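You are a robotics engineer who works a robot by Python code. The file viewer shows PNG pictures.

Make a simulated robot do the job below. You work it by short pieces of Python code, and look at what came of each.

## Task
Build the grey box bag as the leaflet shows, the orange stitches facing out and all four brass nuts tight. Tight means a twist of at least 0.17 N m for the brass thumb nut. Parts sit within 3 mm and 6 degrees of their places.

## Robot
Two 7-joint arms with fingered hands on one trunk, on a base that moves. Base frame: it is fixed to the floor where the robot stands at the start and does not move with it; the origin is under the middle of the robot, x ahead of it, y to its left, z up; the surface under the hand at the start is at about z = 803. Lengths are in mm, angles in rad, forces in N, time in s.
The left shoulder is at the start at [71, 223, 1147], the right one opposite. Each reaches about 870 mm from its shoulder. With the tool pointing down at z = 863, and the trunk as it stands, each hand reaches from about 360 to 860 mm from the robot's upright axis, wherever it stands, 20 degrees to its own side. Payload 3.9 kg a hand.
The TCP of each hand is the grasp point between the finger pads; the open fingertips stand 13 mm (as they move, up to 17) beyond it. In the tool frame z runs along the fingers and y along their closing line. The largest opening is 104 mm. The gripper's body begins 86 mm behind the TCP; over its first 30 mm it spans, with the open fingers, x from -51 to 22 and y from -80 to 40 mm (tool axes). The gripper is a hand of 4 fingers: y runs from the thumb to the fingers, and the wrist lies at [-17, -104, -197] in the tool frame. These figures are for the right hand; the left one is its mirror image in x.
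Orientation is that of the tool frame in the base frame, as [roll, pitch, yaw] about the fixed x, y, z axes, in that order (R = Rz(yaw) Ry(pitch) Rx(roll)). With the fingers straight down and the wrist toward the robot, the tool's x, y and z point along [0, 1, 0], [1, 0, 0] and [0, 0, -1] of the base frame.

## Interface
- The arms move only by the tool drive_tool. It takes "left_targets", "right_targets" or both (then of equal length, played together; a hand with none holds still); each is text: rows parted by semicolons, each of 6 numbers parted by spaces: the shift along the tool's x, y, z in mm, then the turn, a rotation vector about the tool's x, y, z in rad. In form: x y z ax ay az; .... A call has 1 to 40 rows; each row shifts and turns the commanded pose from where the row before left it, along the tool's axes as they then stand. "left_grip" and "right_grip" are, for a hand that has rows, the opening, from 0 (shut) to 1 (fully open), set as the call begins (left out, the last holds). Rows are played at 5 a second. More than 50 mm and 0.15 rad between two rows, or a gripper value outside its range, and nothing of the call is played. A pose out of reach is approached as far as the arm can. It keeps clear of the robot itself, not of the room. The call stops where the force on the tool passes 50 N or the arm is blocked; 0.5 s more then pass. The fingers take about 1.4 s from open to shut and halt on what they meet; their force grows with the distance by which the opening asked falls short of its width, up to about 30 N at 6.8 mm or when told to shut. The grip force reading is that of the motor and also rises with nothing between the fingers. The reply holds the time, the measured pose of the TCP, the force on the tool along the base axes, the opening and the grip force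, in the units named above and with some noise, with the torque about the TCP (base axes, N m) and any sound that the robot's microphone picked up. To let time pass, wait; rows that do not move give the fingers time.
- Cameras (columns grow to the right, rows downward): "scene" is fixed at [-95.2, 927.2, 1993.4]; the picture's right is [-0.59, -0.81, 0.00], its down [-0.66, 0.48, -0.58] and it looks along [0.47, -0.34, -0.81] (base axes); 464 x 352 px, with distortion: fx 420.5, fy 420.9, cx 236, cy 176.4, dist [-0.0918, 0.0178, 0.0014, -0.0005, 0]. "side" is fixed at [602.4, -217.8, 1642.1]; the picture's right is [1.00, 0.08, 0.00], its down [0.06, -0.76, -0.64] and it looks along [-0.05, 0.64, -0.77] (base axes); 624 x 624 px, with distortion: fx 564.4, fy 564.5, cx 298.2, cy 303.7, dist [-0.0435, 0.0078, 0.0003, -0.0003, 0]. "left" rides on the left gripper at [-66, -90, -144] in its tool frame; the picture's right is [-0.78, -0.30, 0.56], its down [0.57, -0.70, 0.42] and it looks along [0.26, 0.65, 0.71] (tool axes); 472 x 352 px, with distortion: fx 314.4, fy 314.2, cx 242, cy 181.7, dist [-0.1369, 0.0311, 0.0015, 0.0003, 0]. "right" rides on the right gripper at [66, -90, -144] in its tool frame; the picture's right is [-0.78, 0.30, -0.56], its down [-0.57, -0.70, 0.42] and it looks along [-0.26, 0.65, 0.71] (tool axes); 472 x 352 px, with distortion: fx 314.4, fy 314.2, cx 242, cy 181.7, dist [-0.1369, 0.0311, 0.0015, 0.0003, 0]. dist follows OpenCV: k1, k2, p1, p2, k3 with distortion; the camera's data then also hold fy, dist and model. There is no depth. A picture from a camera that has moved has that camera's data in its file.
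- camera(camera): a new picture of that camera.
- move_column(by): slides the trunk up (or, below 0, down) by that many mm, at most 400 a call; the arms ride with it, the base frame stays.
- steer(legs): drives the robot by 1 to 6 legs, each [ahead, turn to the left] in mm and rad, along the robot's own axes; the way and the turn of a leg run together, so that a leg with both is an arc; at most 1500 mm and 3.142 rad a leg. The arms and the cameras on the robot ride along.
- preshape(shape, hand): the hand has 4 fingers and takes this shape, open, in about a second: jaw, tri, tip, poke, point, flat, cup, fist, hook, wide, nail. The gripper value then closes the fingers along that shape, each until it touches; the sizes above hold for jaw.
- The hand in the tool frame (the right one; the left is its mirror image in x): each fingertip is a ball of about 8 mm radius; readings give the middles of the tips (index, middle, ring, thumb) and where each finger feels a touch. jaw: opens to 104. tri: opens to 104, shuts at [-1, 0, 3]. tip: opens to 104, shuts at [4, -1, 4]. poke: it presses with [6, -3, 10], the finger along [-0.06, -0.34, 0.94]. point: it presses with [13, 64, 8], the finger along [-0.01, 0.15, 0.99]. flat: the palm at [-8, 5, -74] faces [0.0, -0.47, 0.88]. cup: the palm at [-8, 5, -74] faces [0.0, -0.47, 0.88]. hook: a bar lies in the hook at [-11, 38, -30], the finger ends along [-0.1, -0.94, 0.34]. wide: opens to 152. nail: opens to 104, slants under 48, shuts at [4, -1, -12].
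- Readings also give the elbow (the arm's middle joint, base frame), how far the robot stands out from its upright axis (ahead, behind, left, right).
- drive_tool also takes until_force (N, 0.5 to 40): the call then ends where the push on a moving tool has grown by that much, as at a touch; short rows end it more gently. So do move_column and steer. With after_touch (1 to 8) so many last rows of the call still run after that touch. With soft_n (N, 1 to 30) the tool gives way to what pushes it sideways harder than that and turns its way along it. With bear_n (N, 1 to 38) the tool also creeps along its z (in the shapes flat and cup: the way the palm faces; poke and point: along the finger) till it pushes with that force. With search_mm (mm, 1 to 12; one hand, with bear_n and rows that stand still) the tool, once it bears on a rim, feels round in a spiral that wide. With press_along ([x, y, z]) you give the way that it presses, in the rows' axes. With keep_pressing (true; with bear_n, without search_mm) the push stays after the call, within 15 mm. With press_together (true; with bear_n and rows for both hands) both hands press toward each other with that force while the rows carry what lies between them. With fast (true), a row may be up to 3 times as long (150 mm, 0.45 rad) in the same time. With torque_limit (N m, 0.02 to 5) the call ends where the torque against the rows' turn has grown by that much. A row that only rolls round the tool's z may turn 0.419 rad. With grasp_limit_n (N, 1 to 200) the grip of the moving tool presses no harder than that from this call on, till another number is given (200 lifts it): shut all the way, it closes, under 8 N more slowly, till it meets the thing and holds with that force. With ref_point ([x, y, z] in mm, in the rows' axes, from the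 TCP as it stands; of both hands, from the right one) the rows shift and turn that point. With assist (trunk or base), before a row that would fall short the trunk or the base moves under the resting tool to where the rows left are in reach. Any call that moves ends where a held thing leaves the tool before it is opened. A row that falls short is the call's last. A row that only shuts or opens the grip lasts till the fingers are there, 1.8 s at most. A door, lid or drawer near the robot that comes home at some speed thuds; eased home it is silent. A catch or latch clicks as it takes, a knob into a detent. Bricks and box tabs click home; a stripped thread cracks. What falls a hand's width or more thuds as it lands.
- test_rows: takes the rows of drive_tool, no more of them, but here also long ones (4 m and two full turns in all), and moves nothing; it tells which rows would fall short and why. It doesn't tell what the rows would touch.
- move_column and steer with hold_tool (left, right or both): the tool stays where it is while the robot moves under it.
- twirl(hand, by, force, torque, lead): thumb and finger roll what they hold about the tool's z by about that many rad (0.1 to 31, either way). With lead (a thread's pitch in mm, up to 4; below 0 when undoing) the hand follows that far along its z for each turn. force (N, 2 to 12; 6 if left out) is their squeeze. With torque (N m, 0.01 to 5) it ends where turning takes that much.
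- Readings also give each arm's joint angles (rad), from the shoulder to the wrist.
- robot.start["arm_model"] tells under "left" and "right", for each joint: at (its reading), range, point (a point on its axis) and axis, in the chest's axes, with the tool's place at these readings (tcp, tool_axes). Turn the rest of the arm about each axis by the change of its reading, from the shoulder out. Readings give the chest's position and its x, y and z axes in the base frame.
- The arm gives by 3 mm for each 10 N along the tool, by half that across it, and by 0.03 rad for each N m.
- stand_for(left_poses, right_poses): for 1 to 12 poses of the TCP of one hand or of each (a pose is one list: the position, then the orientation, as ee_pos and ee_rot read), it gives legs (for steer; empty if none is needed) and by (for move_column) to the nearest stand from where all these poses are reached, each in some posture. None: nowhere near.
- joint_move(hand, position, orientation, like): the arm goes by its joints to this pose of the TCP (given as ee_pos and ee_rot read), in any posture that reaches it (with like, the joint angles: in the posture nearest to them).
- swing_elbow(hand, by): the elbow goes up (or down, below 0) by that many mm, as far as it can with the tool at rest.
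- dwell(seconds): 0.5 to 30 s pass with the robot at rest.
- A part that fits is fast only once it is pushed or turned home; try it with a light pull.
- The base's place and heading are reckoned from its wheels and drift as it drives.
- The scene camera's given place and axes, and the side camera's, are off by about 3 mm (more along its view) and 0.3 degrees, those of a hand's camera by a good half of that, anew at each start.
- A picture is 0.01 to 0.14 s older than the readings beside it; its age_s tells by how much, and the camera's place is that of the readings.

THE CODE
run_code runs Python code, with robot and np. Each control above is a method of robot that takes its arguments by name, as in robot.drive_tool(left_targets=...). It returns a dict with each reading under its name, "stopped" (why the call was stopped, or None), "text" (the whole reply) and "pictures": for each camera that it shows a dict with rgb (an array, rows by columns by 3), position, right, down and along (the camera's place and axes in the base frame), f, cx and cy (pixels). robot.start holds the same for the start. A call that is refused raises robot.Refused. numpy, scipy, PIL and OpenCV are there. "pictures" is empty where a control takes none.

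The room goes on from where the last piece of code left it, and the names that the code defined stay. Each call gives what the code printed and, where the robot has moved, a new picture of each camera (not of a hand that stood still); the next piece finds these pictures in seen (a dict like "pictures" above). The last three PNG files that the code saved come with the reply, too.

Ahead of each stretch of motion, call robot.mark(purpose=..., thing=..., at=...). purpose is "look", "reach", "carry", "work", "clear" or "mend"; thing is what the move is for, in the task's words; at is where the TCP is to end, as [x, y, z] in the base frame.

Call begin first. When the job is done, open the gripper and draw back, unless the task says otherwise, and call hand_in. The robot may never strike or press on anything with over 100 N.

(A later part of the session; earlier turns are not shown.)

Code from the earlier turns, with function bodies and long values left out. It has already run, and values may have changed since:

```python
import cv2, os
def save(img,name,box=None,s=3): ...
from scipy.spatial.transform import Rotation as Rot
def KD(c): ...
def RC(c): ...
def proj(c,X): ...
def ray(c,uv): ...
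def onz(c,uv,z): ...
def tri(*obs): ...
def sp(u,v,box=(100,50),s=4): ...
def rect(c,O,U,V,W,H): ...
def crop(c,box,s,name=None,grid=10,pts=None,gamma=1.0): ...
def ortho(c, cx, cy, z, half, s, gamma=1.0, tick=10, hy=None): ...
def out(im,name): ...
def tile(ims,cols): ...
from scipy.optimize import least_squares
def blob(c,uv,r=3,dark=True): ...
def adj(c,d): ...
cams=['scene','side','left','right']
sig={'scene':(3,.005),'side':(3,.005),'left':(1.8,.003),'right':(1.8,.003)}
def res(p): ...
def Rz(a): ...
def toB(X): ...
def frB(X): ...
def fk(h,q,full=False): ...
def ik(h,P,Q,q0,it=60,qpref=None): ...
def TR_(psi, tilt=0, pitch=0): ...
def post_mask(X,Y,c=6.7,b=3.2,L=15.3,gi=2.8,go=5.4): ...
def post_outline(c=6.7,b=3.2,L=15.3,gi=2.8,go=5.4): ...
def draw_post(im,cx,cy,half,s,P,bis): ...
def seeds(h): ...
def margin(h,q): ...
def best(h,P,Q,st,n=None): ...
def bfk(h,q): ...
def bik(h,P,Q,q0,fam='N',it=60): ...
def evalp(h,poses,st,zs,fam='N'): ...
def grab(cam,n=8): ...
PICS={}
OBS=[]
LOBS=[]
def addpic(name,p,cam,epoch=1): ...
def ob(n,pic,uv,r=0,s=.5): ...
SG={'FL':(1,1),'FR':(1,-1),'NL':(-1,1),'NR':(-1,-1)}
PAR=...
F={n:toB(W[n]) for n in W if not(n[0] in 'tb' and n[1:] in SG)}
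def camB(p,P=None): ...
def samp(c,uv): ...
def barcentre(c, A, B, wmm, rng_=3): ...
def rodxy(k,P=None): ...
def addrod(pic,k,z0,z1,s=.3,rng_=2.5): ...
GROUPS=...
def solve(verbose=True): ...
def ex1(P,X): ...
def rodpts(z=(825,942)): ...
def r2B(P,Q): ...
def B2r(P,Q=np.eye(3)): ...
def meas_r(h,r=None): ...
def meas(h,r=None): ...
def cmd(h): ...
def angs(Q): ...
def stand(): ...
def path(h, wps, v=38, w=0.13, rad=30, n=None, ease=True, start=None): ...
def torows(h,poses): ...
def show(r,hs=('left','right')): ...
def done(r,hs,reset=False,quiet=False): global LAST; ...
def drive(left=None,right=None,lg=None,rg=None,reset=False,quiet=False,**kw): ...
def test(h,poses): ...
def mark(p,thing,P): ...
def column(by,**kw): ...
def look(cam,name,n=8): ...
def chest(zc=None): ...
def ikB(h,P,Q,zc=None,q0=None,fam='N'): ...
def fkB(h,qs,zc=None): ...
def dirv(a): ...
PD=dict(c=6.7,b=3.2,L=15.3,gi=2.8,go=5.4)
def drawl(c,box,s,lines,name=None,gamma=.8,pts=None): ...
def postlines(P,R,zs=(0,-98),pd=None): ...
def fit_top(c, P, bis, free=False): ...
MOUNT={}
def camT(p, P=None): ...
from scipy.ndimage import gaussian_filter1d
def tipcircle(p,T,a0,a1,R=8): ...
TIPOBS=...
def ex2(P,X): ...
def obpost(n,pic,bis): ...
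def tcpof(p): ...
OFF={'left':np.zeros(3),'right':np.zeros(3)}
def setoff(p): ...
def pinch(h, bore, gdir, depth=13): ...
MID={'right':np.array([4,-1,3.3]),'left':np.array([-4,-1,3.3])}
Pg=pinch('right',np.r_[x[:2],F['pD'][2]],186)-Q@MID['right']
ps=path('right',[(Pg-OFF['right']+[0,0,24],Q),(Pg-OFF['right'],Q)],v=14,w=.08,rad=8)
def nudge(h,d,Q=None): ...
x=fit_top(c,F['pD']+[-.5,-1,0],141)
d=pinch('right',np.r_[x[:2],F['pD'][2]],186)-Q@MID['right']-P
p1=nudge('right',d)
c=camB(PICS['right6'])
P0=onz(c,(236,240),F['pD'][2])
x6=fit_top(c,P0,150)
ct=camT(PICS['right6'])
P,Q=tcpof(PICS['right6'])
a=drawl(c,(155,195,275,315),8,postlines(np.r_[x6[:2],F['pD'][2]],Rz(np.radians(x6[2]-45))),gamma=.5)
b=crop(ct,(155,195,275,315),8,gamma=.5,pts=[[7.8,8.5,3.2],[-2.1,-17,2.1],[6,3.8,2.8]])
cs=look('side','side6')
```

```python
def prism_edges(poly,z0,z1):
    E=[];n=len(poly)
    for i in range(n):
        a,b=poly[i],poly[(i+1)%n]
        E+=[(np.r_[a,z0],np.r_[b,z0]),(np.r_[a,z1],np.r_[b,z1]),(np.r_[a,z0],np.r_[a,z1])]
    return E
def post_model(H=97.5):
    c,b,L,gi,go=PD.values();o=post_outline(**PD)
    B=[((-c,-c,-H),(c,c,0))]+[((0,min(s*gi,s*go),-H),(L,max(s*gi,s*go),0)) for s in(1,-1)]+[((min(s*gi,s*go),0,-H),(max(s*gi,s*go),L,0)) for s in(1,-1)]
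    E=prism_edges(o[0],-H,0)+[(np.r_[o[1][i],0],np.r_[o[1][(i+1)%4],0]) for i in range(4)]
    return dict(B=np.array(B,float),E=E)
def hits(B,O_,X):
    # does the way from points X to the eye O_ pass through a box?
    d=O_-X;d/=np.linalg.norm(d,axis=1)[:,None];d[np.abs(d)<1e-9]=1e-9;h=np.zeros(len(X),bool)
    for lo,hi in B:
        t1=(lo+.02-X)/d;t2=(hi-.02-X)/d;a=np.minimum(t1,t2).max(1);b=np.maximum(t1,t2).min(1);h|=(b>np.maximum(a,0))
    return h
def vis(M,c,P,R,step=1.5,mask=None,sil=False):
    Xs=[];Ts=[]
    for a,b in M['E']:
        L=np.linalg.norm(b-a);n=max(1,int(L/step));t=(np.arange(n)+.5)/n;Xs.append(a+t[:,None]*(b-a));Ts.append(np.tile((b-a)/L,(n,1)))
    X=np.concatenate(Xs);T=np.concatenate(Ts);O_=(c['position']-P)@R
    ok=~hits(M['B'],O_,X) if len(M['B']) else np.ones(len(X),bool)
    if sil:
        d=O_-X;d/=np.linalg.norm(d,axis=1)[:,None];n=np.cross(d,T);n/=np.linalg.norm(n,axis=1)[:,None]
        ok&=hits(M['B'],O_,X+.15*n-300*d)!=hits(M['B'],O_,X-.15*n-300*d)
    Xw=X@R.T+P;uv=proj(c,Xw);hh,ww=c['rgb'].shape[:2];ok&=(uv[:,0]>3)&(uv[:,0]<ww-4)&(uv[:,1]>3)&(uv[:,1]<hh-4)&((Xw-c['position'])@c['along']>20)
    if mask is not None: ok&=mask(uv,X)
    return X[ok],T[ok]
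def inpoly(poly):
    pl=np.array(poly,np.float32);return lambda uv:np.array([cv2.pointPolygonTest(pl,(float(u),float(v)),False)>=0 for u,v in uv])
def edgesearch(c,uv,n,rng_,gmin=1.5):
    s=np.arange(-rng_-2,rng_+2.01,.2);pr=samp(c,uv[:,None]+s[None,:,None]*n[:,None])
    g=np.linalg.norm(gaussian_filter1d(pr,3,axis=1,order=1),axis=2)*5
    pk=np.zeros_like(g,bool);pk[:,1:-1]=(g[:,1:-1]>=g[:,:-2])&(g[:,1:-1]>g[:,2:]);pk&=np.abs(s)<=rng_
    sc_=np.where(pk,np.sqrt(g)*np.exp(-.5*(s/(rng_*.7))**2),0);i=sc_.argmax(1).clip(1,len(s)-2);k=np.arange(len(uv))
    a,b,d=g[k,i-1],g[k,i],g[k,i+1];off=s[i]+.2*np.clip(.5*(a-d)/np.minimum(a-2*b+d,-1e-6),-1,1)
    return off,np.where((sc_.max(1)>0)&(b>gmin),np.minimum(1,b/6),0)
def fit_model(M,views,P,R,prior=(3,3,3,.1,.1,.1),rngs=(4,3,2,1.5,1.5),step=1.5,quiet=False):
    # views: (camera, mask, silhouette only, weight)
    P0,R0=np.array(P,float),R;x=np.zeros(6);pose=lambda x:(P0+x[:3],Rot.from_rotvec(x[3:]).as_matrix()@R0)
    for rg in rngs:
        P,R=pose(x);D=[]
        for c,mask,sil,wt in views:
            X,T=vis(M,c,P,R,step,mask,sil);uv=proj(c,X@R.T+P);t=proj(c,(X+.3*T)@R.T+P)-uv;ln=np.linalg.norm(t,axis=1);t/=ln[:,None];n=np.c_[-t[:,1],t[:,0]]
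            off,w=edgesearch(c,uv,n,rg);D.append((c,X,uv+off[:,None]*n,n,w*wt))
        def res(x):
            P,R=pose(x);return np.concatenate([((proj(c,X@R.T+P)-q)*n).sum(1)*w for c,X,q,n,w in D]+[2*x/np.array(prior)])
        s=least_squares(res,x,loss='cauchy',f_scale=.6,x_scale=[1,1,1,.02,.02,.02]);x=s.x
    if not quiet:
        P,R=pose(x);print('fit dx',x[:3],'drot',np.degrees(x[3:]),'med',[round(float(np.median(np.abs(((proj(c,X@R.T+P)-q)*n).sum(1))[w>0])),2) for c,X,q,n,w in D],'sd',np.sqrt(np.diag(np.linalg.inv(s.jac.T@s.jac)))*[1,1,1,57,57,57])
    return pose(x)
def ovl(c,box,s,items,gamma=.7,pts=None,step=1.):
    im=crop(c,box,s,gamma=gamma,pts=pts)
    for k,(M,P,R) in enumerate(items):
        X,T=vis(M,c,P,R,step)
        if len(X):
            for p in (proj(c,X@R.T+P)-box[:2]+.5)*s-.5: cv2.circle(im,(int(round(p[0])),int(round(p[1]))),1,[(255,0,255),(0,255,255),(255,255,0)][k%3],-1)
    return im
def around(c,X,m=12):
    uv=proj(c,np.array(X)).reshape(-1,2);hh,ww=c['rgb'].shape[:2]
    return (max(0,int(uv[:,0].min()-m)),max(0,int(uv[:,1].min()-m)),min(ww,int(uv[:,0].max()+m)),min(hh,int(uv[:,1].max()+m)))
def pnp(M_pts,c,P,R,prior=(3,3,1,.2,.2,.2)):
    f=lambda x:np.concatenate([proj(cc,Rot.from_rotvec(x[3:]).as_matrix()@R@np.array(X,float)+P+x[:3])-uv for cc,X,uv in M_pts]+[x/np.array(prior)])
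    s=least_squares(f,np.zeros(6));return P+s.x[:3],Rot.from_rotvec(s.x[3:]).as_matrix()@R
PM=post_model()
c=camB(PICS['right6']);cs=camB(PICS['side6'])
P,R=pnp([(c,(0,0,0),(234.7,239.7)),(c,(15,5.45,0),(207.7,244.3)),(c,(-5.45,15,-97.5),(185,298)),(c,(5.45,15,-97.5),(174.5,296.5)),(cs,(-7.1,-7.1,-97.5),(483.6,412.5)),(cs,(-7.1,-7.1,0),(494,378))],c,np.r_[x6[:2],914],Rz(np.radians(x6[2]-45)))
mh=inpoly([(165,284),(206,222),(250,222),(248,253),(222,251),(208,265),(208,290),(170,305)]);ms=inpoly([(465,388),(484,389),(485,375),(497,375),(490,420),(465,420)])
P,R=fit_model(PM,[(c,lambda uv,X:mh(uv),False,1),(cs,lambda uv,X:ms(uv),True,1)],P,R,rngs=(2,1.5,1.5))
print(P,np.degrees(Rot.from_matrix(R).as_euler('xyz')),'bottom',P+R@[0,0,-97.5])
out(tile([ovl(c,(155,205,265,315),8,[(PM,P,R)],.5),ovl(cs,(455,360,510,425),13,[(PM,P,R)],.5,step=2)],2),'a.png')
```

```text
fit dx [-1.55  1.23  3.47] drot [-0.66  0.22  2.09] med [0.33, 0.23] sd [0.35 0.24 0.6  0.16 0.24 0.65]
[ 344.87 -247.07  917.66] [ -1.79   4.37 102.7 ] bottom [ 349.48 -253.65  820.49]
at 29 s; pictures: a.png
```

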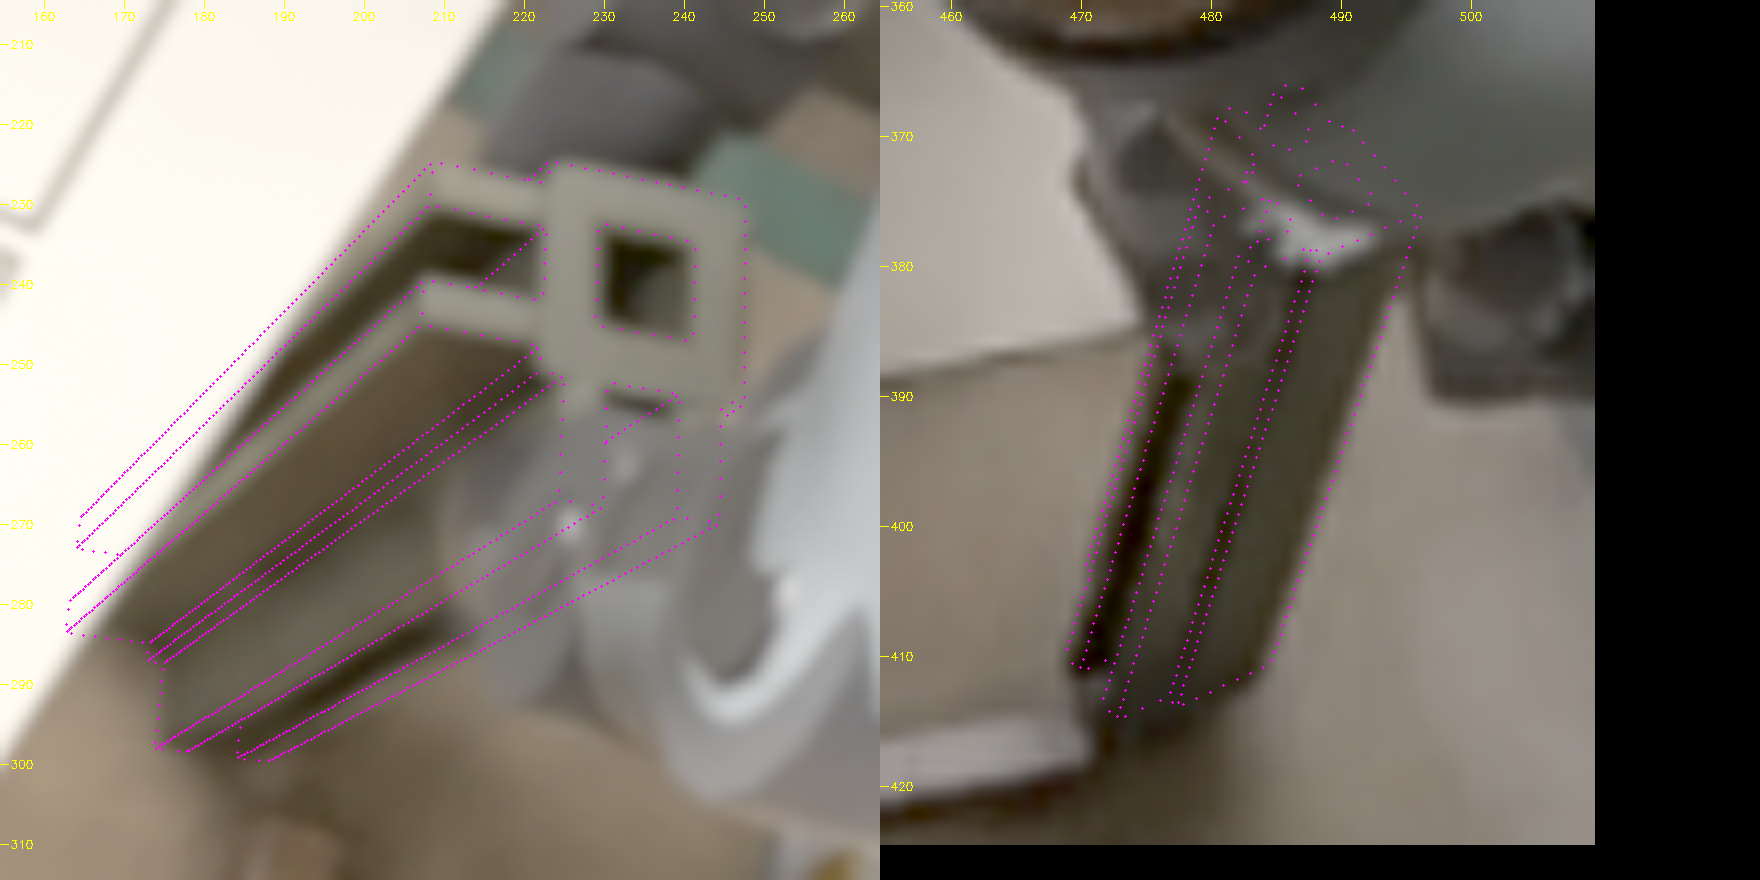

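```python
HOLD={}
def sethold(h,pic,P,R):
    Pt,Qt=tcpof(PICS[pic]);HOLD[h]=((P-Pt)@Qt,Qt.T@R);print('hold',HOLD[h][0],np.degrees(Rot.from_matrix(HOLD[h][1]).as_euler('xyz')))
def toolfor(h,P,R):
    p,r_=HOLD[h];Q=R@r_.T;return np.array(P,float)-Q@p,Q
def held(h,PQ):
    p,r_=HOLD[h];return PQ[0]+PQ[1]@p,PQ[1]@r_
sethold('right','right6',P,R)
RP_={'FR':Rz(np.pi/2),'FL':Rz(np.pi),'NL':Rz(-np.pi/2),'NR':Rz(0)}
T1=toolfor('right',np.r_[rodxy('FR'),942+97.5+10],RP_['FR']);print(T1[0],angs(T1[1]))
P0,Q0=cmd('right')
mark('carry','corner post',toolfor('right',np.r_[rodxy('FR'),923],RP_['FR'])[0])
ps=path('right',[(P0+[-3,-3,45],Q0),((270,-250,1065),Q0),(T1[0]+[15,-20,30],T1[1]),T1],v=32,rad=[25,50,20,0]);test('right',ps)
drive(right=ps)
c=look('right','right7');cs=look('side','side7');cc=look('scene','scene7')
P,R=held('right',tcpof(PICS['right7']))
def rod_model(w=3.,top=926,tip=942,rt=2.5):
    sq=np.array([(-w,-w),(w,-w),(w,w),(-w,w)]);return dict(B=np.array([((-w,-w,825),(w,w,top))]),E=prism_edges(sq,825,top)+[(np.array([0,0,top]),np.array([0,0,tip]))])
RM=rod_model()
rods=lambda ks=SG:[(RM,np.r_[rodxy(k),0],np.eye(3)) for k in ks]
out(ovl(c,(20,170,280,352),6,[(PM,P,R)]+rods(),step=2),'a.png')
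bx=[P,np.r_[rodxy('FR'),880]]
out(tile([ovl(cs,around(cs,bx,20),9,[(PM,P,R)]+rods(),step=3),ovl(cc,around(cc,bx,16),14,[(PM,P,R)]+rods(),step=4)],2),'b.png')
```

```text
hold [  6.68  -7.58 -13.73] [179.61  -8.29 -19.86]
[  57.52  -94.58 1034.6 ] [-19.68   7.67   3.17]
every row is in reach
right fingertips at the last pose, as now bent (base frame): [[537.0, 351.0, 1032.0], [527.0, 325.0, 1083.0], [522.0, 306.0, 1089.0], [511.0, 342.0, 1033.0]]
R t 32.7 P [  57.9  -95.  1035.5] ang [-19.6    7.75   3.21] dP [ 0.4 -0.4  0.9] dR [0.08 0.01 0.07] F [-0.6 -0.2  1. ] M [-0.02  0.03  0.  ] w 12.2 g 19.4 
   q [1.007, 0.925, -1.127, 2.325, 0.693, -1.682, 1.862] elb [-141. -441. 1187.] tips [[7.3, 7.7, 2.8], [-10.6, -1.9, -58.2], [-30.0, -5.1, -63.7], [-2.6, -15.7, 2.3]]
   >> right_touch: [[6.0, 3.7, 3.3], -, -, [-1.8, -17.3, 1.1]]
   >> right joints allow a turn about the tool's z of: [1.047, -4.712]
at 33 s; pictures: scene, right, side, a.png, b.png
```

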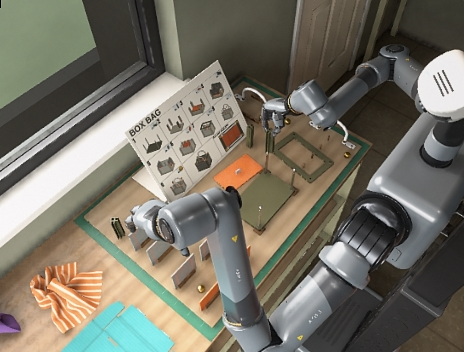

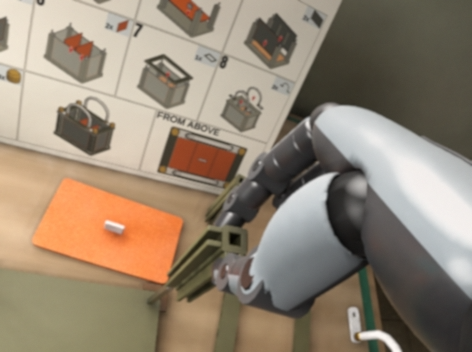

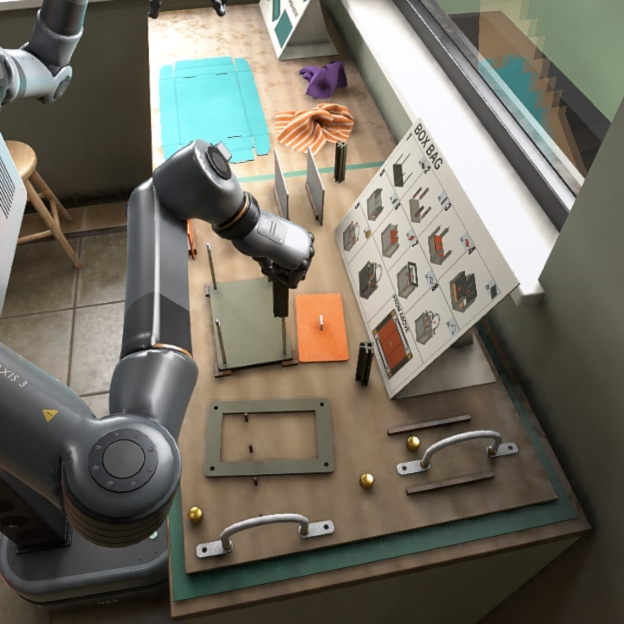

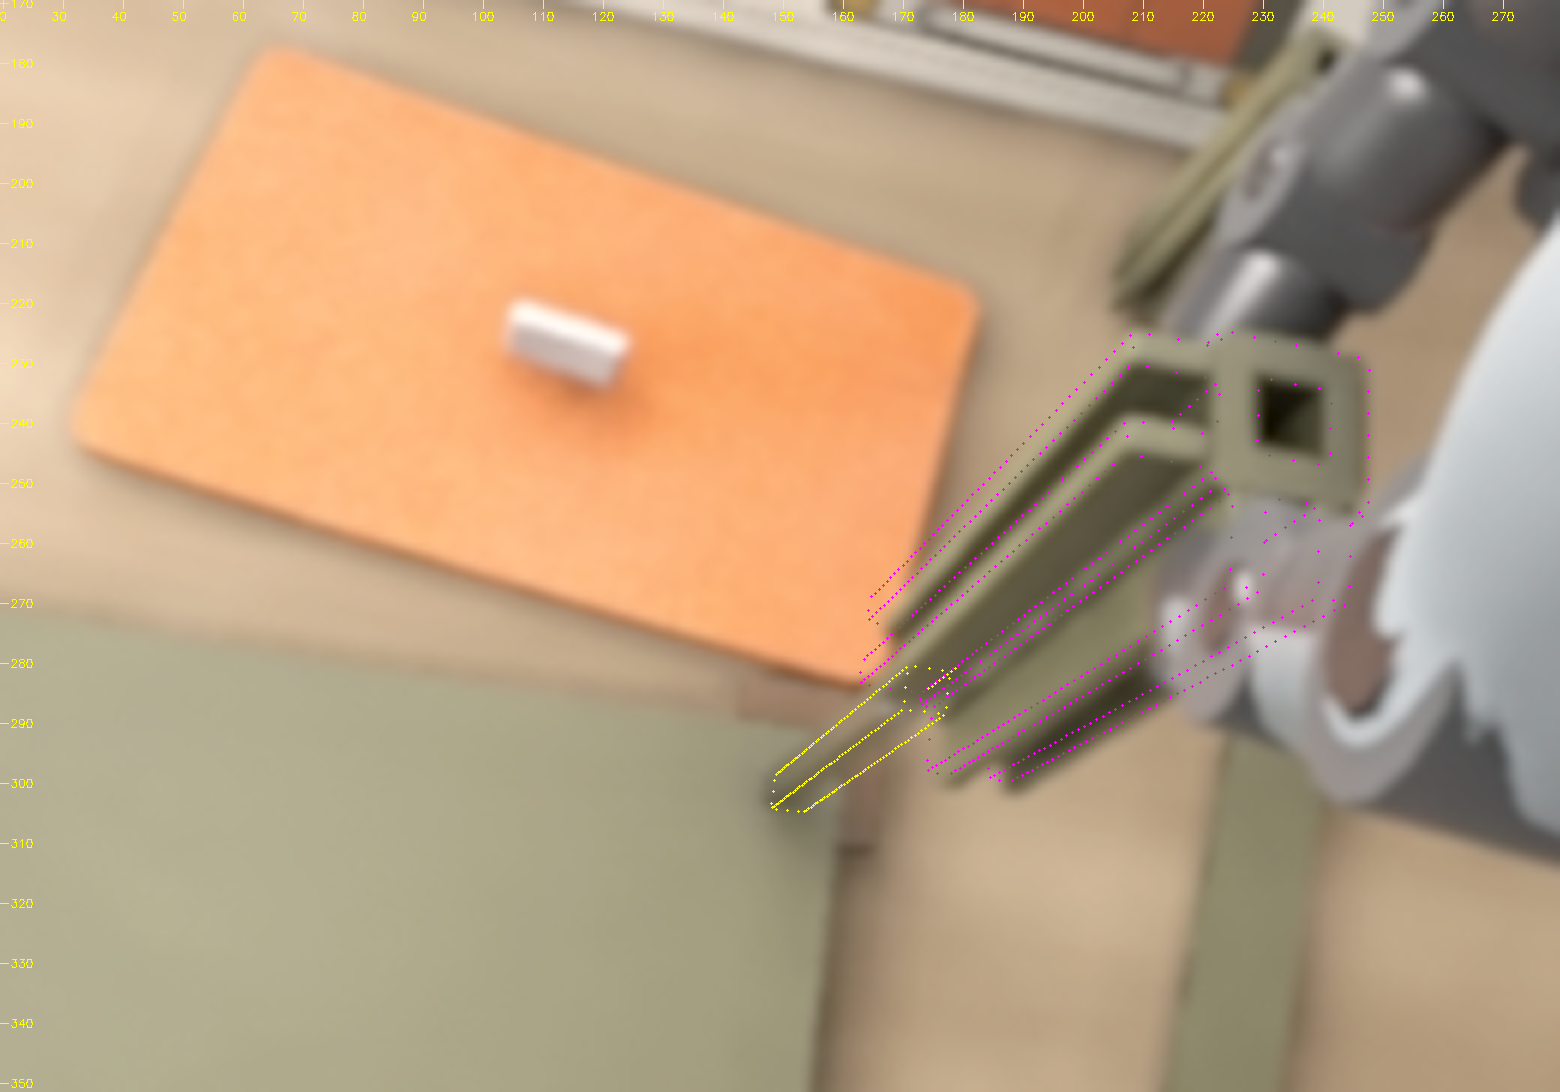

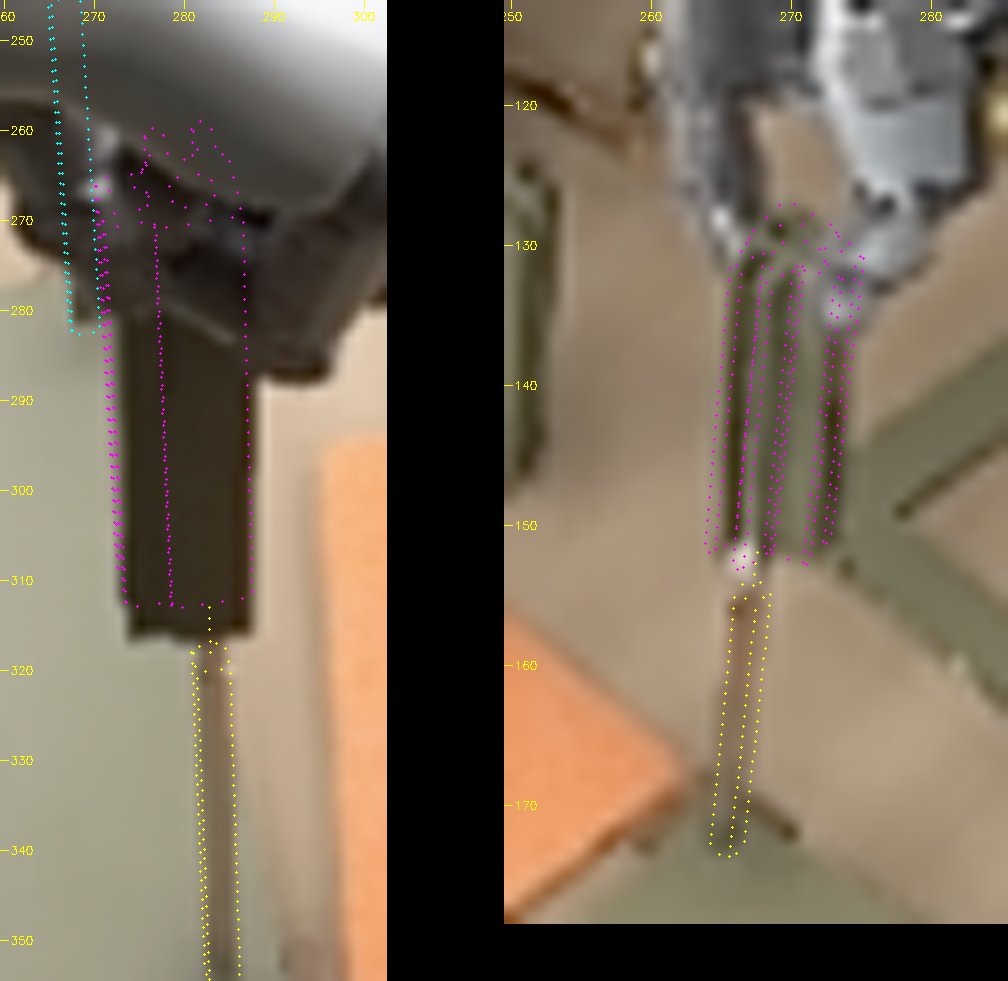

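```python
def prof(c,a,b,n=(0,0),k=9):
    a,b=np.array(a,float),np.array(b,float);L=int(np.linalg.norm(b-a));pp=np.linspace(a,b,L+1)
    return np.mean([samp(c,pp+np.array(n)*t) for t in np.linspace(-1,1,k)],0)
cs=camB(PICS['side7'])
print(prof(cs,(268,305),(293,305),(0,2)).mean(1).round())
print(prof(cs,(283,310),(283,324),(0,0)).mean(1).round())
print(prof(cs,(276,310),(276,324),(0,0)).mean(1).round())
print(prof(cs,(276,340),(292,340),(0,2)).mean(1).round())
c=camB(PICS['right7'])
print(prof(c,(165,250),(195,280),(1,-1)).mean(1).round())
print(prof(c,(215,239),(255,239),(0,1)).mean(1).round())
crop(c,(130,250,220,320),14,'a.png',gamma=.8)
crop(c,(325,290,415,352),8,'b.png',pts=[F['hN_f']])
```

```text
[136. 136. 136. 137. 131.  61.  20.  19.  19.  18.  20.  21.  21.  22.  21.  22.  22.  22.  19.  33. 103. 164. 160. 155. 148. 138.]
[21. 22. 22. 22. 21. 20. 25. 49. 65. 66. 67. 62. 72. 73. 71.]
[ 18.  18.  18.  18.  17.  16.  45. 109. 132. 130. 129. 127. 127. 128. 128.]
[125. 124. 124. 124. 124. 123.  98.  74.  70.  74. 115. 122. 122. 122. 122. 127. 133.]
[160. 161. 161. 160. 159. 159. 159. 158. 156. 152. 139. 118.  97.  88.  90. 103. 120. 121.  99.  65.  43.  50.  80. 111. 121. 107.  79.  60.  54.  53.  53.
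  52.  51.  55.  66.  73.  68.  59.  57.  67.  77.  82.  84.]
[ 51.  52.  52.  52.  50.  53.  68.  92. 106. 110. 108. 106.  99.  78.  47.  19.   5.   4.   6.  10.  15.  22.  28.  33.  40.  59.  80.  88.  84.  81.  76.
  73.  82. 101. 112. 114. 113. 114. 114. 115. 116.]
at 33 s; pictures: a.png, b.png
```

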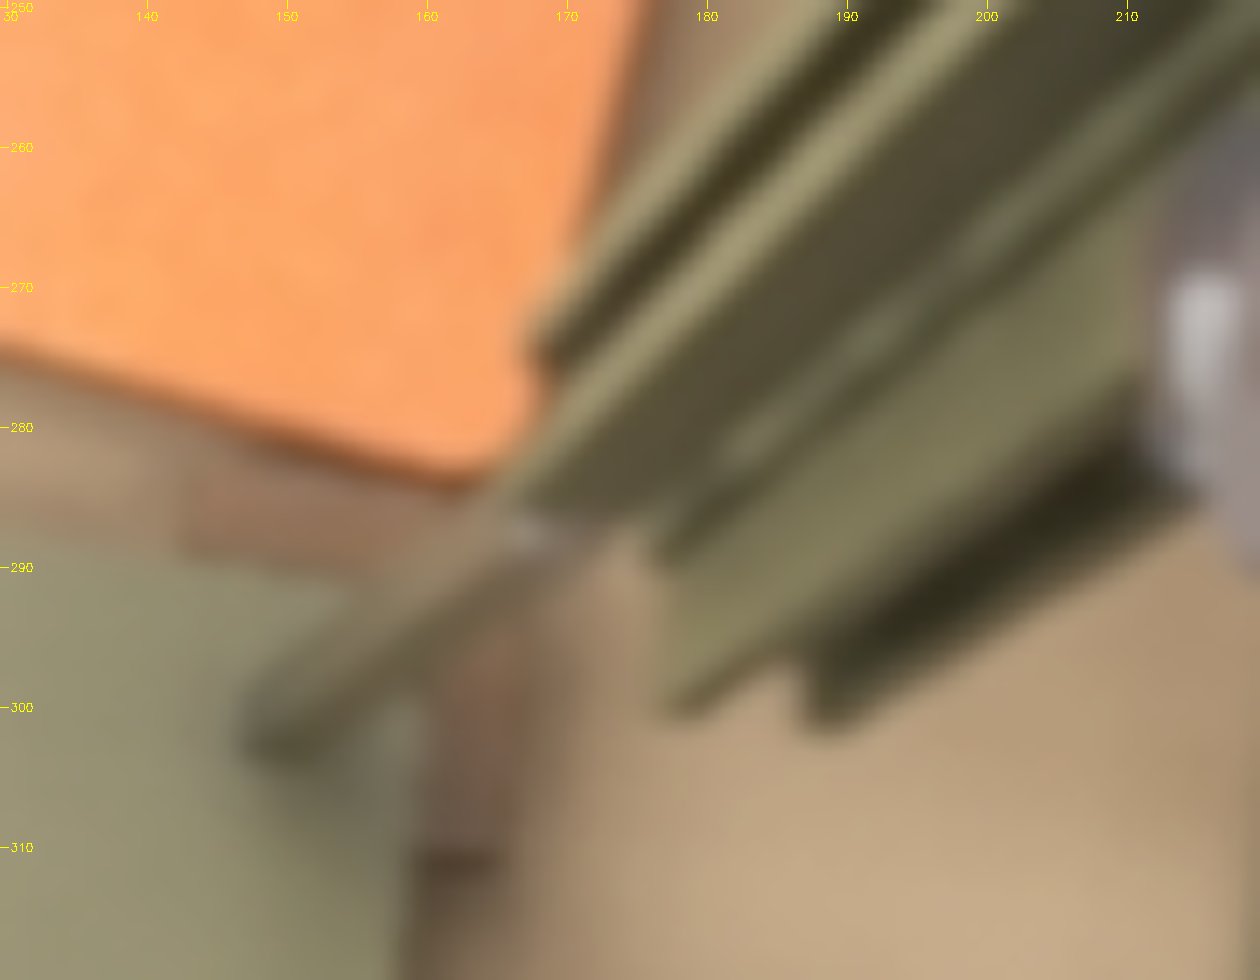

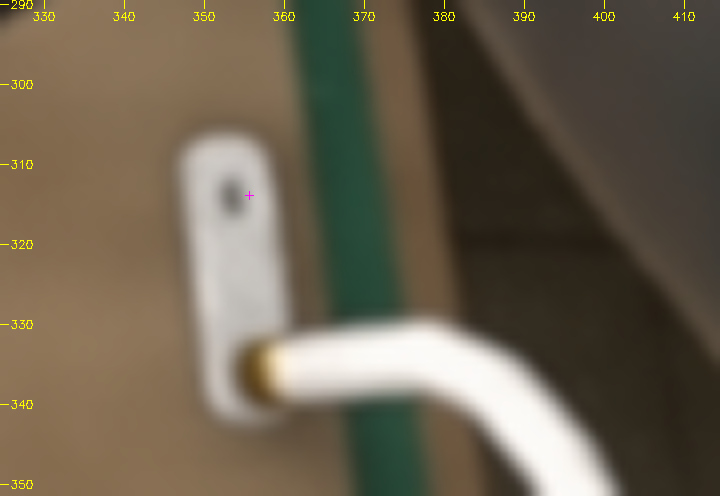

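```python
import inspect
PAR['zb']=np.array([825.])
BOBS=[('FL','side1',(268.8,280.3),.4),('NL','side1',(215.1,288.2),.4),('NR','side1',(224.6,362.7),.4),('FR','side1',(284.5,353.5),.4),('FL','left0',(304,271),.6),('NL','left0',(353.8,328.1),.6),('NR','left0',(450.5,228),.6),('FR','left0',(386.7,183),.6),('FR','right7',(150.3,301.2),.6)]
def ex3(P,X): return np.concatenate([(proj(camB(PICS[p],P),np.r_[rodxy(k,P),P['zb']])-uv)/s for k,p,uv,s in BOBS])
EXTRA=[ex1,ex2,ex3]
def solve(verbose=True):
    fn=sorted({o[0] for o in OBS})
    for n in fn:
        if n not in F:
            oo=[(camB(PICS[p]),uv) for m,p,uv,s in OBS if m==n]
            F[n]=tri(*oo)[0] if len(oo)>1 else onz(oo[0][0],oo[0][1],820)
    used=sorted({o[1] for o in OBS+LOBS+BOBS})
    for p in used:
        if PICS[p]['cam'] in('left','right'): PAR.setdefault('n:'+p,np.zeros(6))
    keys=list(PAR);sz=np.cumsum([0]+[len(PAR[k]) for k in keys])
    byp={p:[o for o in OBS if o[1]==p] for p in used}
    def unpack(x): return {k:x[sz[i]:sz[i+1]] for i,k in enumerate(keys)},dict(zip(fn,x[sz[-1]:].reshape(-1,3)))
    def res(x):
        P,X=unpack(x);C={p:camB(PICS[p],P) for p in used};r=[]
        for p in used:
            oo=byp[p]
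            if oo: r.append(((proj(C[p],[X[o[0]] for o in oo])-[o[2] for o in oo])/np.array([o[3] for o in oo])[:,None]).ravel())
        for k,p,uv,s,z in LOBS:
            a,b=proj(C[p],[np.r_[rodxy(k,P),z-5],np.r_[rodxy(k,P),z+5]]);t=(b-a)/np.linalg.norm(b-a);d=uv-(a+b)/2;r.append([(t[0]*d[1]-t[1]*d[0])/s])
        for k in keys:
            if k in sig:r.append(np.r_[P[k][:3]/sig[k][0],P[k][3:]/sig[k][1]])
            if k[:2]=='n:':r.append(np.r_[P[k][:3]/.9,P[k][3:]/.0016])
        for g in GROUPS:
            z=np.array([X[n][2] for n in g if n in X]);r.append((z-z.mean())/.25)
        for f in EXTRA:r.append(f(P,X))
        return np.concatenate(r)
    s=least_squares(res,np.r_[np.concatenate([PAR[k] for k in keys]),np.concatenate([F[n] for n in fn])],x_scale='jac',loss='soft_l1',f_scale=2,max_nfev=10)
    P,X=unpack(s.x);PAR.update(P);F.update(X)
    cov=np.linalg.pinv(s.jac.T@s.jac);sdv=unpack(np.sqrt(np.diag(cov)))[0]
    print('rms',np.sqrt(np.mean(s.fun**2)).round(2),'ab',PAR['ab'],'zb',PAR['zb'],'G1',PAR['G1']*[1,1,57.3],'sd',sdv['G1']*[1,1,57.3])
    if verbose:
        for k in cams:print(k,PAR[k]*[1,1,1,57.3,57.3,57.3],sdv[k]*[1,1,1,57.3,57.3,57.3])
    for n,p,uv,s_ in OBS:
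        e=proj(camB(PICS[p]),F[n])-uv
        if np.abs(e).max()>2.2*s_:print('  big',n,p,e)
LOBS[:]=[o for o in LOBS if not(o[1]=='left0' and o[0] in('FR','NR'))]
ob('hN_f','right7',(353.4,314),3);ob('lin_fl','right7',(63.7,175.3),s=1);ob('lin_nl','right7',(29.7,242.8),s=1)
obpost('pD','right5',141)
solve();print(PAR['n:right7'],F['pC'])
c=camB(PICS['right7']);cs=camB(PICS['side7']);cc=camB(PICS['scene7'])
P,R=held('right',tcpof(PICS['right7']))
P,R=pnp([(c,(0,0,0),(234.5,238.8)),(c,(15,5.45,0),(207.3,243.8)),(c,(-5.45,15,-97.5),(189.5,302.3)),(c,(5.45,15,-97.5),(176.3,300.3)),(c,(15,-2.5,-97.5),(167,276)),(cs,(-7.1,-7.1,-97.5),(287.7,316.3)),(cs,(-7.1,-7.1,-50),(288.1,296))],c,P,R,(3,3,3,.2,.2,.2))
mh=inpoly([(160,284),(206,220),(250,220),(248,251),(222,249),(208,265),(208,290),(186,307),(172,305)]);ms=inpoly([(268,284),(292,291),(292,320),(268,320)]);mc=inpoly([(262,136),(277,138),(277,155),(262,150)])
V=[(c,lambda uv,X:mh(uv),False,1),(cs,lambda uv,X:ms(uv),True,2),(cc,lambda uv,X:mc(uv),True,.7)]
P,R=fit_model(PM,V,P,R,rngs=(2,1.5,1.5))
def rep(P,R,k,H=97.5):
    b=P+R@[0,0,-H];print('top',P,'bottom',b,'off rod',b[:2]-rodxy(k),'rot err',np.degrees(Rot.from_matrix(R@RP_[k].T).as_rotvec()))
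rep(P,R,'FR')
out(ovl(c,(140,210,265,315),10,[(PM,P,R)]+rods(['FR']),step=2),'a.png')
bx=[P,np.r_[rodxy('FR'),900]]
out(tile([ovl(cs,around(cs,bx,14),11,[(PM,P,R)]+rods(['FR']),step=3),ovl(cc,around(cc,bx,12),16,[(PM,P,R)]+rods(['FR']),step=4)],2),'b.png')
```

```text
rms 0.38 ab [52.75 87.77] zb [827.15] G1 [447.26 418.63  15.56] sd [0.97 0.94 0.15]
scene [ 0.71  0.05  1.24 -0.    0.06 -0.23] [2.57 2.52 2.4  0.11 0.11 0.15]
side [-0.98 -1.3  -2.18 -0.08 -0.01  0.17] [1.92 1.75 1.59 0.09 0.12 0.1 ]
left [-0.58 -0.2  -0.2  -0.14 -0.05 -0.01] [0.75 0.72 1.3  0.12 0.13 0.11]
right [ 0.91  1.35 -0.26 -0.09  0.17  0.16] [0.63 0.6  1.27 0.11 0.12 0.12]
[ 0.08 -0.45  0.77 -0.   -0.    0.  ] [ 180.17 -156.15  913.68]
fit dx [ 0.41 -0.14 -0.45] drot [0.35 0.01 1.8 ] med [0.29, 0.1, 0.21] sd [0.19 0.21 0.47 0.16 0.15 0.53]
top [  55.05  -91.26 1044.22] bottom [ 51.71 -92.6  946.79] off rod [-1.04 -4.84] rot err [-0.79  1.96  0.3 ]
at 33 s; pictures: a.png, b.png
```

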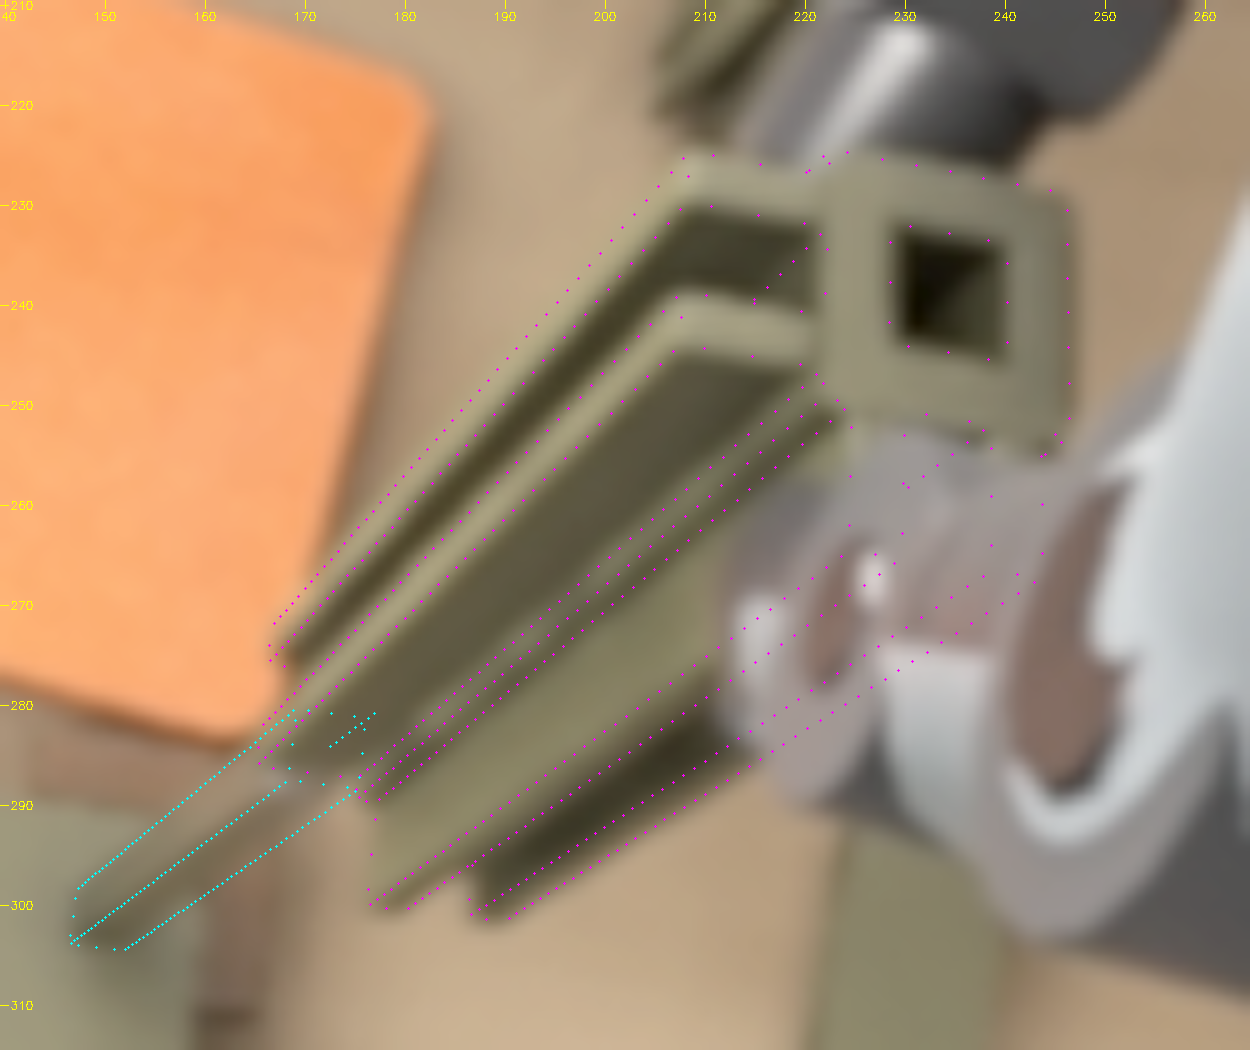

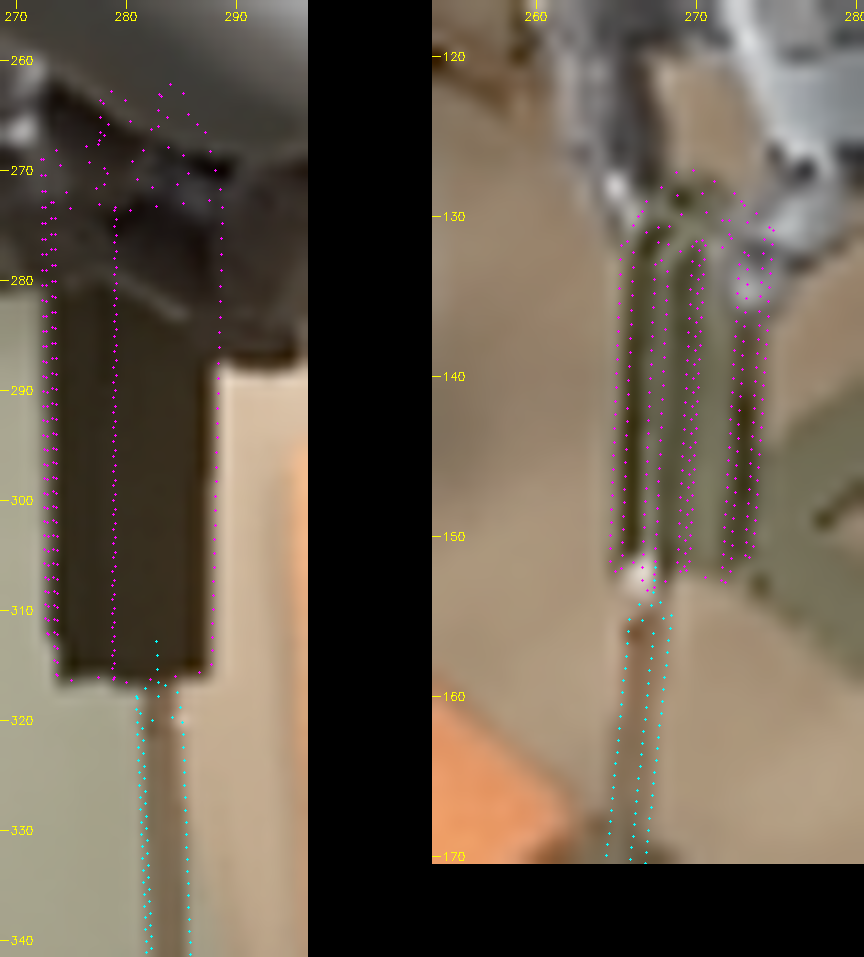

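```python
def rect_edges(a,b,z,r=4):
    return [(np.array([a,-b+r,z]),np.array([a,b-r,z])),(np.array([-a,-b+r,z]),np.array([-a,b-r,z])),(np.array([-a+r,b,z]),np.array([a-r,b,z])),(np.array([-a+r,-b,z]),np.array([a-r,-b,z]))]
def fit_par(fun,x0,views,sig0,rngs=(4,2.5,1.5,1.5),step=3):
    # fun(x) -> list of edges in the bag frame
    x=np.array(x0,float);E=fun(x);ns=[max(1,int(np.linalg.norm(b-a)/step)) for a,b in E]
    def pts(x):
        E=fun(x);return np.concatenate([a+((np.arange(n)+.5)/n)[:,None]*(b-a) for (a,b),n in zip(E,ns)]),np.concatenate([np.tile((b-a)/np.linalg.norm(b-a),(n,1)) for (a,b),n in zip(E,ns)])
    ei=np.repeat(np.arange(len(ns)),ns)
    for rg in rngs:
        X,T=pts(x);D=[]
        for c,mask in views:
            uv=proj(c,X);hh,ww=c['rgb'].shape[:2];ok=(uv[:,0]>3)&(uv[:,0]<ww-4)&(uv[:,1]>3)&(uv[:,1]<hh-4)
            if mask:ok&=mask(uv,X)
            t=proj(c,X+.3*T)-uv;t/=np.linalg.norm(t,axis=1)[:,None];n=np.c_[-t[:,1],t[:,0]];off,w=edgesearch(c,uv,n,rg);D.append((c,uv+off[:,None]*n,n,w*ok))
        def res(x):
            X=pts(x)[0];return np.concatenate([((proj(c,X)-q)*n).sum(1)*w for c,q,n,w in D]+[(x-x0)/np.array(sig0)])
        s=least_squares(res,x,loss='cauchy',f_scale=.5);x=s.x
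    X=pts(x)[0]
    for c,q,n,w in D:
        e=((proj(c,X)-q)*n).sum(1);print('  ',c.get('name'),[round(float(np.median(e[(ei==i)&(w>0)])),2) if((ei==i)&(w>0)).any() else None for i in range(len(ns))])
    return x
CB=lambda n:camB(PICS[n])
plate=lambda x:[(a+np.r_[x[3:5],0],b+np.r_[x[3:5],0]) for a,b in rect_edges(x[0],x[1],x[2],6)]
xp=fit_par(plate,[64,99,827,0,0],[(CB('side1'),None),(CB('left0'),None),(CB('right7'),lambda uv,X:(X[:,0]>20)&(uv[:,0]<170)),(CB('scene2'),None)],[5,5,3,.3,.3]);print('plate',xp)
def liner(x): return [(Rz(np.radians(x[5]))@a+np.r_[x[3:5],0],Rz(np.radians(x[5]))@b+np.r_[x[3:5],0]) for a,b in rect_edges(x[0],x[1],x[2],5)]
cs1=CB('side1');q=[onz(cs1,p,819) for p in[(295.3,294),(340.3,292.7),(348.5,359.6),(298.3,361.3)]];print(q)
xl=fit_par(liner,np.r_[44,78.5,819,np.mean(q,0)[:2],-8.5],[(CB(n),None) for n in('side1','left0','right7','scene2','right2')],[5,5,3,3,3,3]);print('liner',xl)
sethold('right','right7',P,R)
def holdcmd(h,P,R):
    Pt,Qt=cmd(h);HOLD[h]=((P-Pt)@Qt,Qt.T@R)
HT=HOLD['right'];holdcmd('right',P,R)
T=toolfor('right',np.r_[rodxy('FR'),947+97.5],RP_['FR'])
drive(right=path('right',[T],n=2,ease=False)+[T])
c=look('right','right8');cs=look('side','side8');cc=look('scene','scene8')
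```

```text
side1 [-0.13, -0.15, 0.1, -0.09]
   left0 [-0.04, 0.16, 0.1, 0.07]
   right7 [0.23, None, None, 0.26]
   scene2 [-0.3, -0.27, -0.08, -0.68]
plate [ 64.54  99.94 826.79  -0.05   0.79]
[array([ 98.26,  50.91, 819.  ]), array([184.47,  37.75, 819.  ]), array([ 162.24, -116.71,  819.  ]), array([  74.77, -103.56,  819.  ])]
   side1 [-0.18, -0.11, 0.11, -0.03]
   left0 [-0.13, -0.07, -0.33, -0.17]
   right7 [0.07, 0.14, -0.14, 0.07]
   scene2 [-0.07, -0.31, 0.21, 0.21]
   right2 [0.15, 0.65, 0.4, None]
liner [ 43.75  77.72 819.76 129.51 -33.76  -7.98]
hold [ 5.18 -4.25 -8.71] [-178.4    -9.07  -20.14]
R t 33.6 P [  54.8  -90.4 1034.9] ang [-19.96   9.17   1.73] dP [-0.9  0.7 -0. ] dR [ 0.13  0.1  -0.07] F [-0.1  0.3 -0.6] M [-0.02  0.01  0.  ] w 13.7 g 19.6 
   q [0.997, 0.92, -1.143, 2.344, 0.641, -1.682, 1.895] elb [-141. -440. 1178.] tips [[7.3, 7.7, 2.8], [-10.6, -1.9, -58.2], [-30.0, -5.1, -63.7], [-1.0, -16.9, 1.8]]
   >> right_touch: [[6.9, 4.4, 3.0], -, -, [-0.1, -16.6, 0.3]]
   >> right joints allow a turn about the tool's z of: [1.047, -4.712]
at 34 s; pictures: scene, right, side
```

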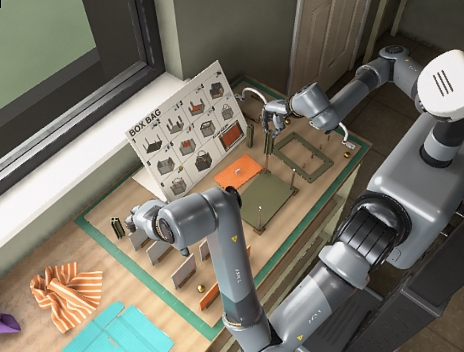

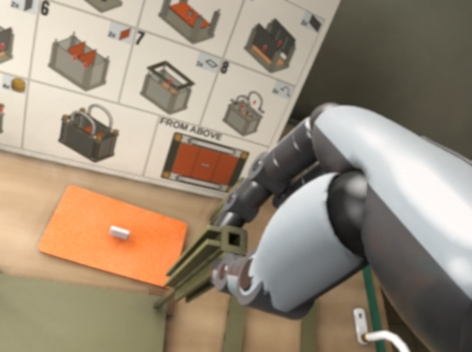

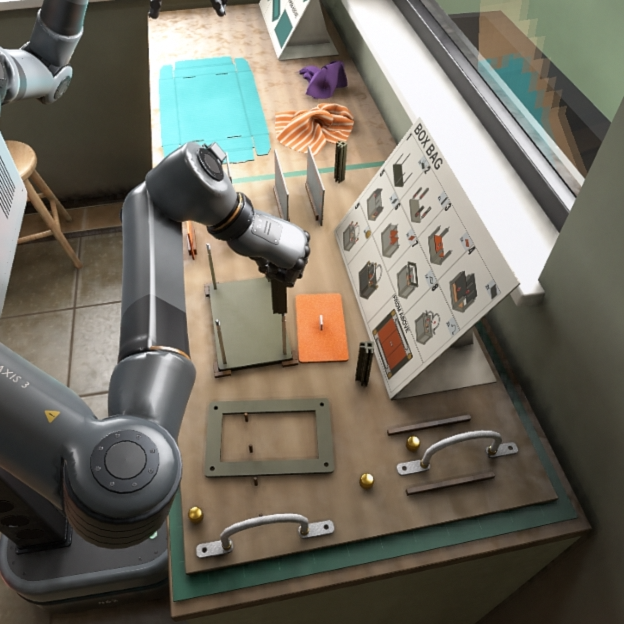

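```python
def static_model(withliner=True,ks=SG,extra=[]):
    E=plate(xp)+(liner(xl) if withliner else [])+list(extra);B=[]
    for k in ks:
        o=np.r_[rodxy(k),0];sq=np.array([(-2.9,-2.9),(2.9,-2.9),(2.9,2.9),(-2.9,2.9)])+o[:2]
        E+=[(np.r_[s_,829],np.r_[s_,922]) for s_ in sq];B.append((o+[-2.9,-2.9,827],o+[2.9,2.9,926]))
    return dict(B=np.array(B).reshape(-1,2,3),E=E)
def register(name,M,mask=None,rngs=(3,2,1.5),P0=None):
    # correct a hand picture's pose by the fixed things it shows
    p=PICS[name];key='n:'+name;PAR.setdefault(key,np.zeros(6));x=PAR[key].copy()
    for rg in rngs:
        PAR[key]=x;c=camB(p);X,T=vis(M,c,np.zeros(3),np.eye(3),2.5,mask);uv=proj(c,X);t=proj(c,X+.3*T)-uv;t/=np.linalg.norm(t,axis=1)[:,None];n=np.c_[-t[:,1],t[:,0]]
        off,w=edgesearch(c,uv,n,rg);q=uv+off[:,None]*n
        def res(x):
            P=dict(PAR);P[key]=x;return np.r_[((proj(camB(p,P),X)-q)*n).sum(1)*w*.7,x[:3]/1.,x[3:]/.0018]
        x=least_squares(res,x,loss='cauchy',f_scale=.7,x_scale=[1,1,1,.003,.003,.003]).x
    PAR[key]=x;c=camB(p);print('reg',name,x*[1,1,1,57,57,57],'n',(w>0).sum(),'med',np.median(np.abs(((proj(c,X)-q)*n).sum(1))[w>0]).round(2));return c
handR=inpoly([(160,284),(203,215),(235,180),(270,130),(330,95),(472,130),(472,352),(385,352),(340,290),(300,325),(215,305),(186,310),(172,305)])
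SM=static_model()
c=register('right8',SM,lambda uv,X:~handR(uv));cs=CB('side8');cc=CB('scene8')
HOLD['right']=HT;P,R=held('right',tcpof(PICS['right8']));rep(P,R,'FR')
ms=inpoly([(266,282),(292,289),(292,318),(266,318)])
P,R=fit_model(PM,[(c,lambda uv,X:mh(uv),False,1),(cs,lambda uv,X:ms(uv),True,2),(cc,lambda uv,X:mc(uv),True,.7)],P,R,rngs=(2.5,1.5,1.5),prior=(1,1,1,.05,.05,.05));rep(P,R,'FR')
I3=(np.zeros(3),np.eye(3))
bx=[P,np.r_[rodxy('FR'),900]]
out(tile([ovl(c,(135,210,255,320),7,[(PM,P,R),(SM,*I3)],step=2),ovl(cs,around(cs,bx,14),9,[(PM,P,R),(SM,*I3)],step=3)],2),'a.png')
```

```text
reg right8 [-0.07 -1.02  0.38  0.   -0.    0.09] n 282 med 0.13
top [  52.1   -87.38 1044.26] bottom [ 51.83 -87.06 946.76] off rod [-0.92  0.71] rot err [ 0.19  0.16 -0.07]
fit dx [-0.37  0.45  0.34] drot [ 0.43  0.01 -1.38] med [0.3, 0.13, 0.2] sd [0.21 0.19 0.43 0.19 0.17 0.51]
top [  51.73  -86.92 1044.6 ] bottom [ 51.46 -85.88 947.1 ] off rod [-1.29  1.89] rot err [ 0.61  0.17 -1.45]
at 34 s; pictures: a.png
```

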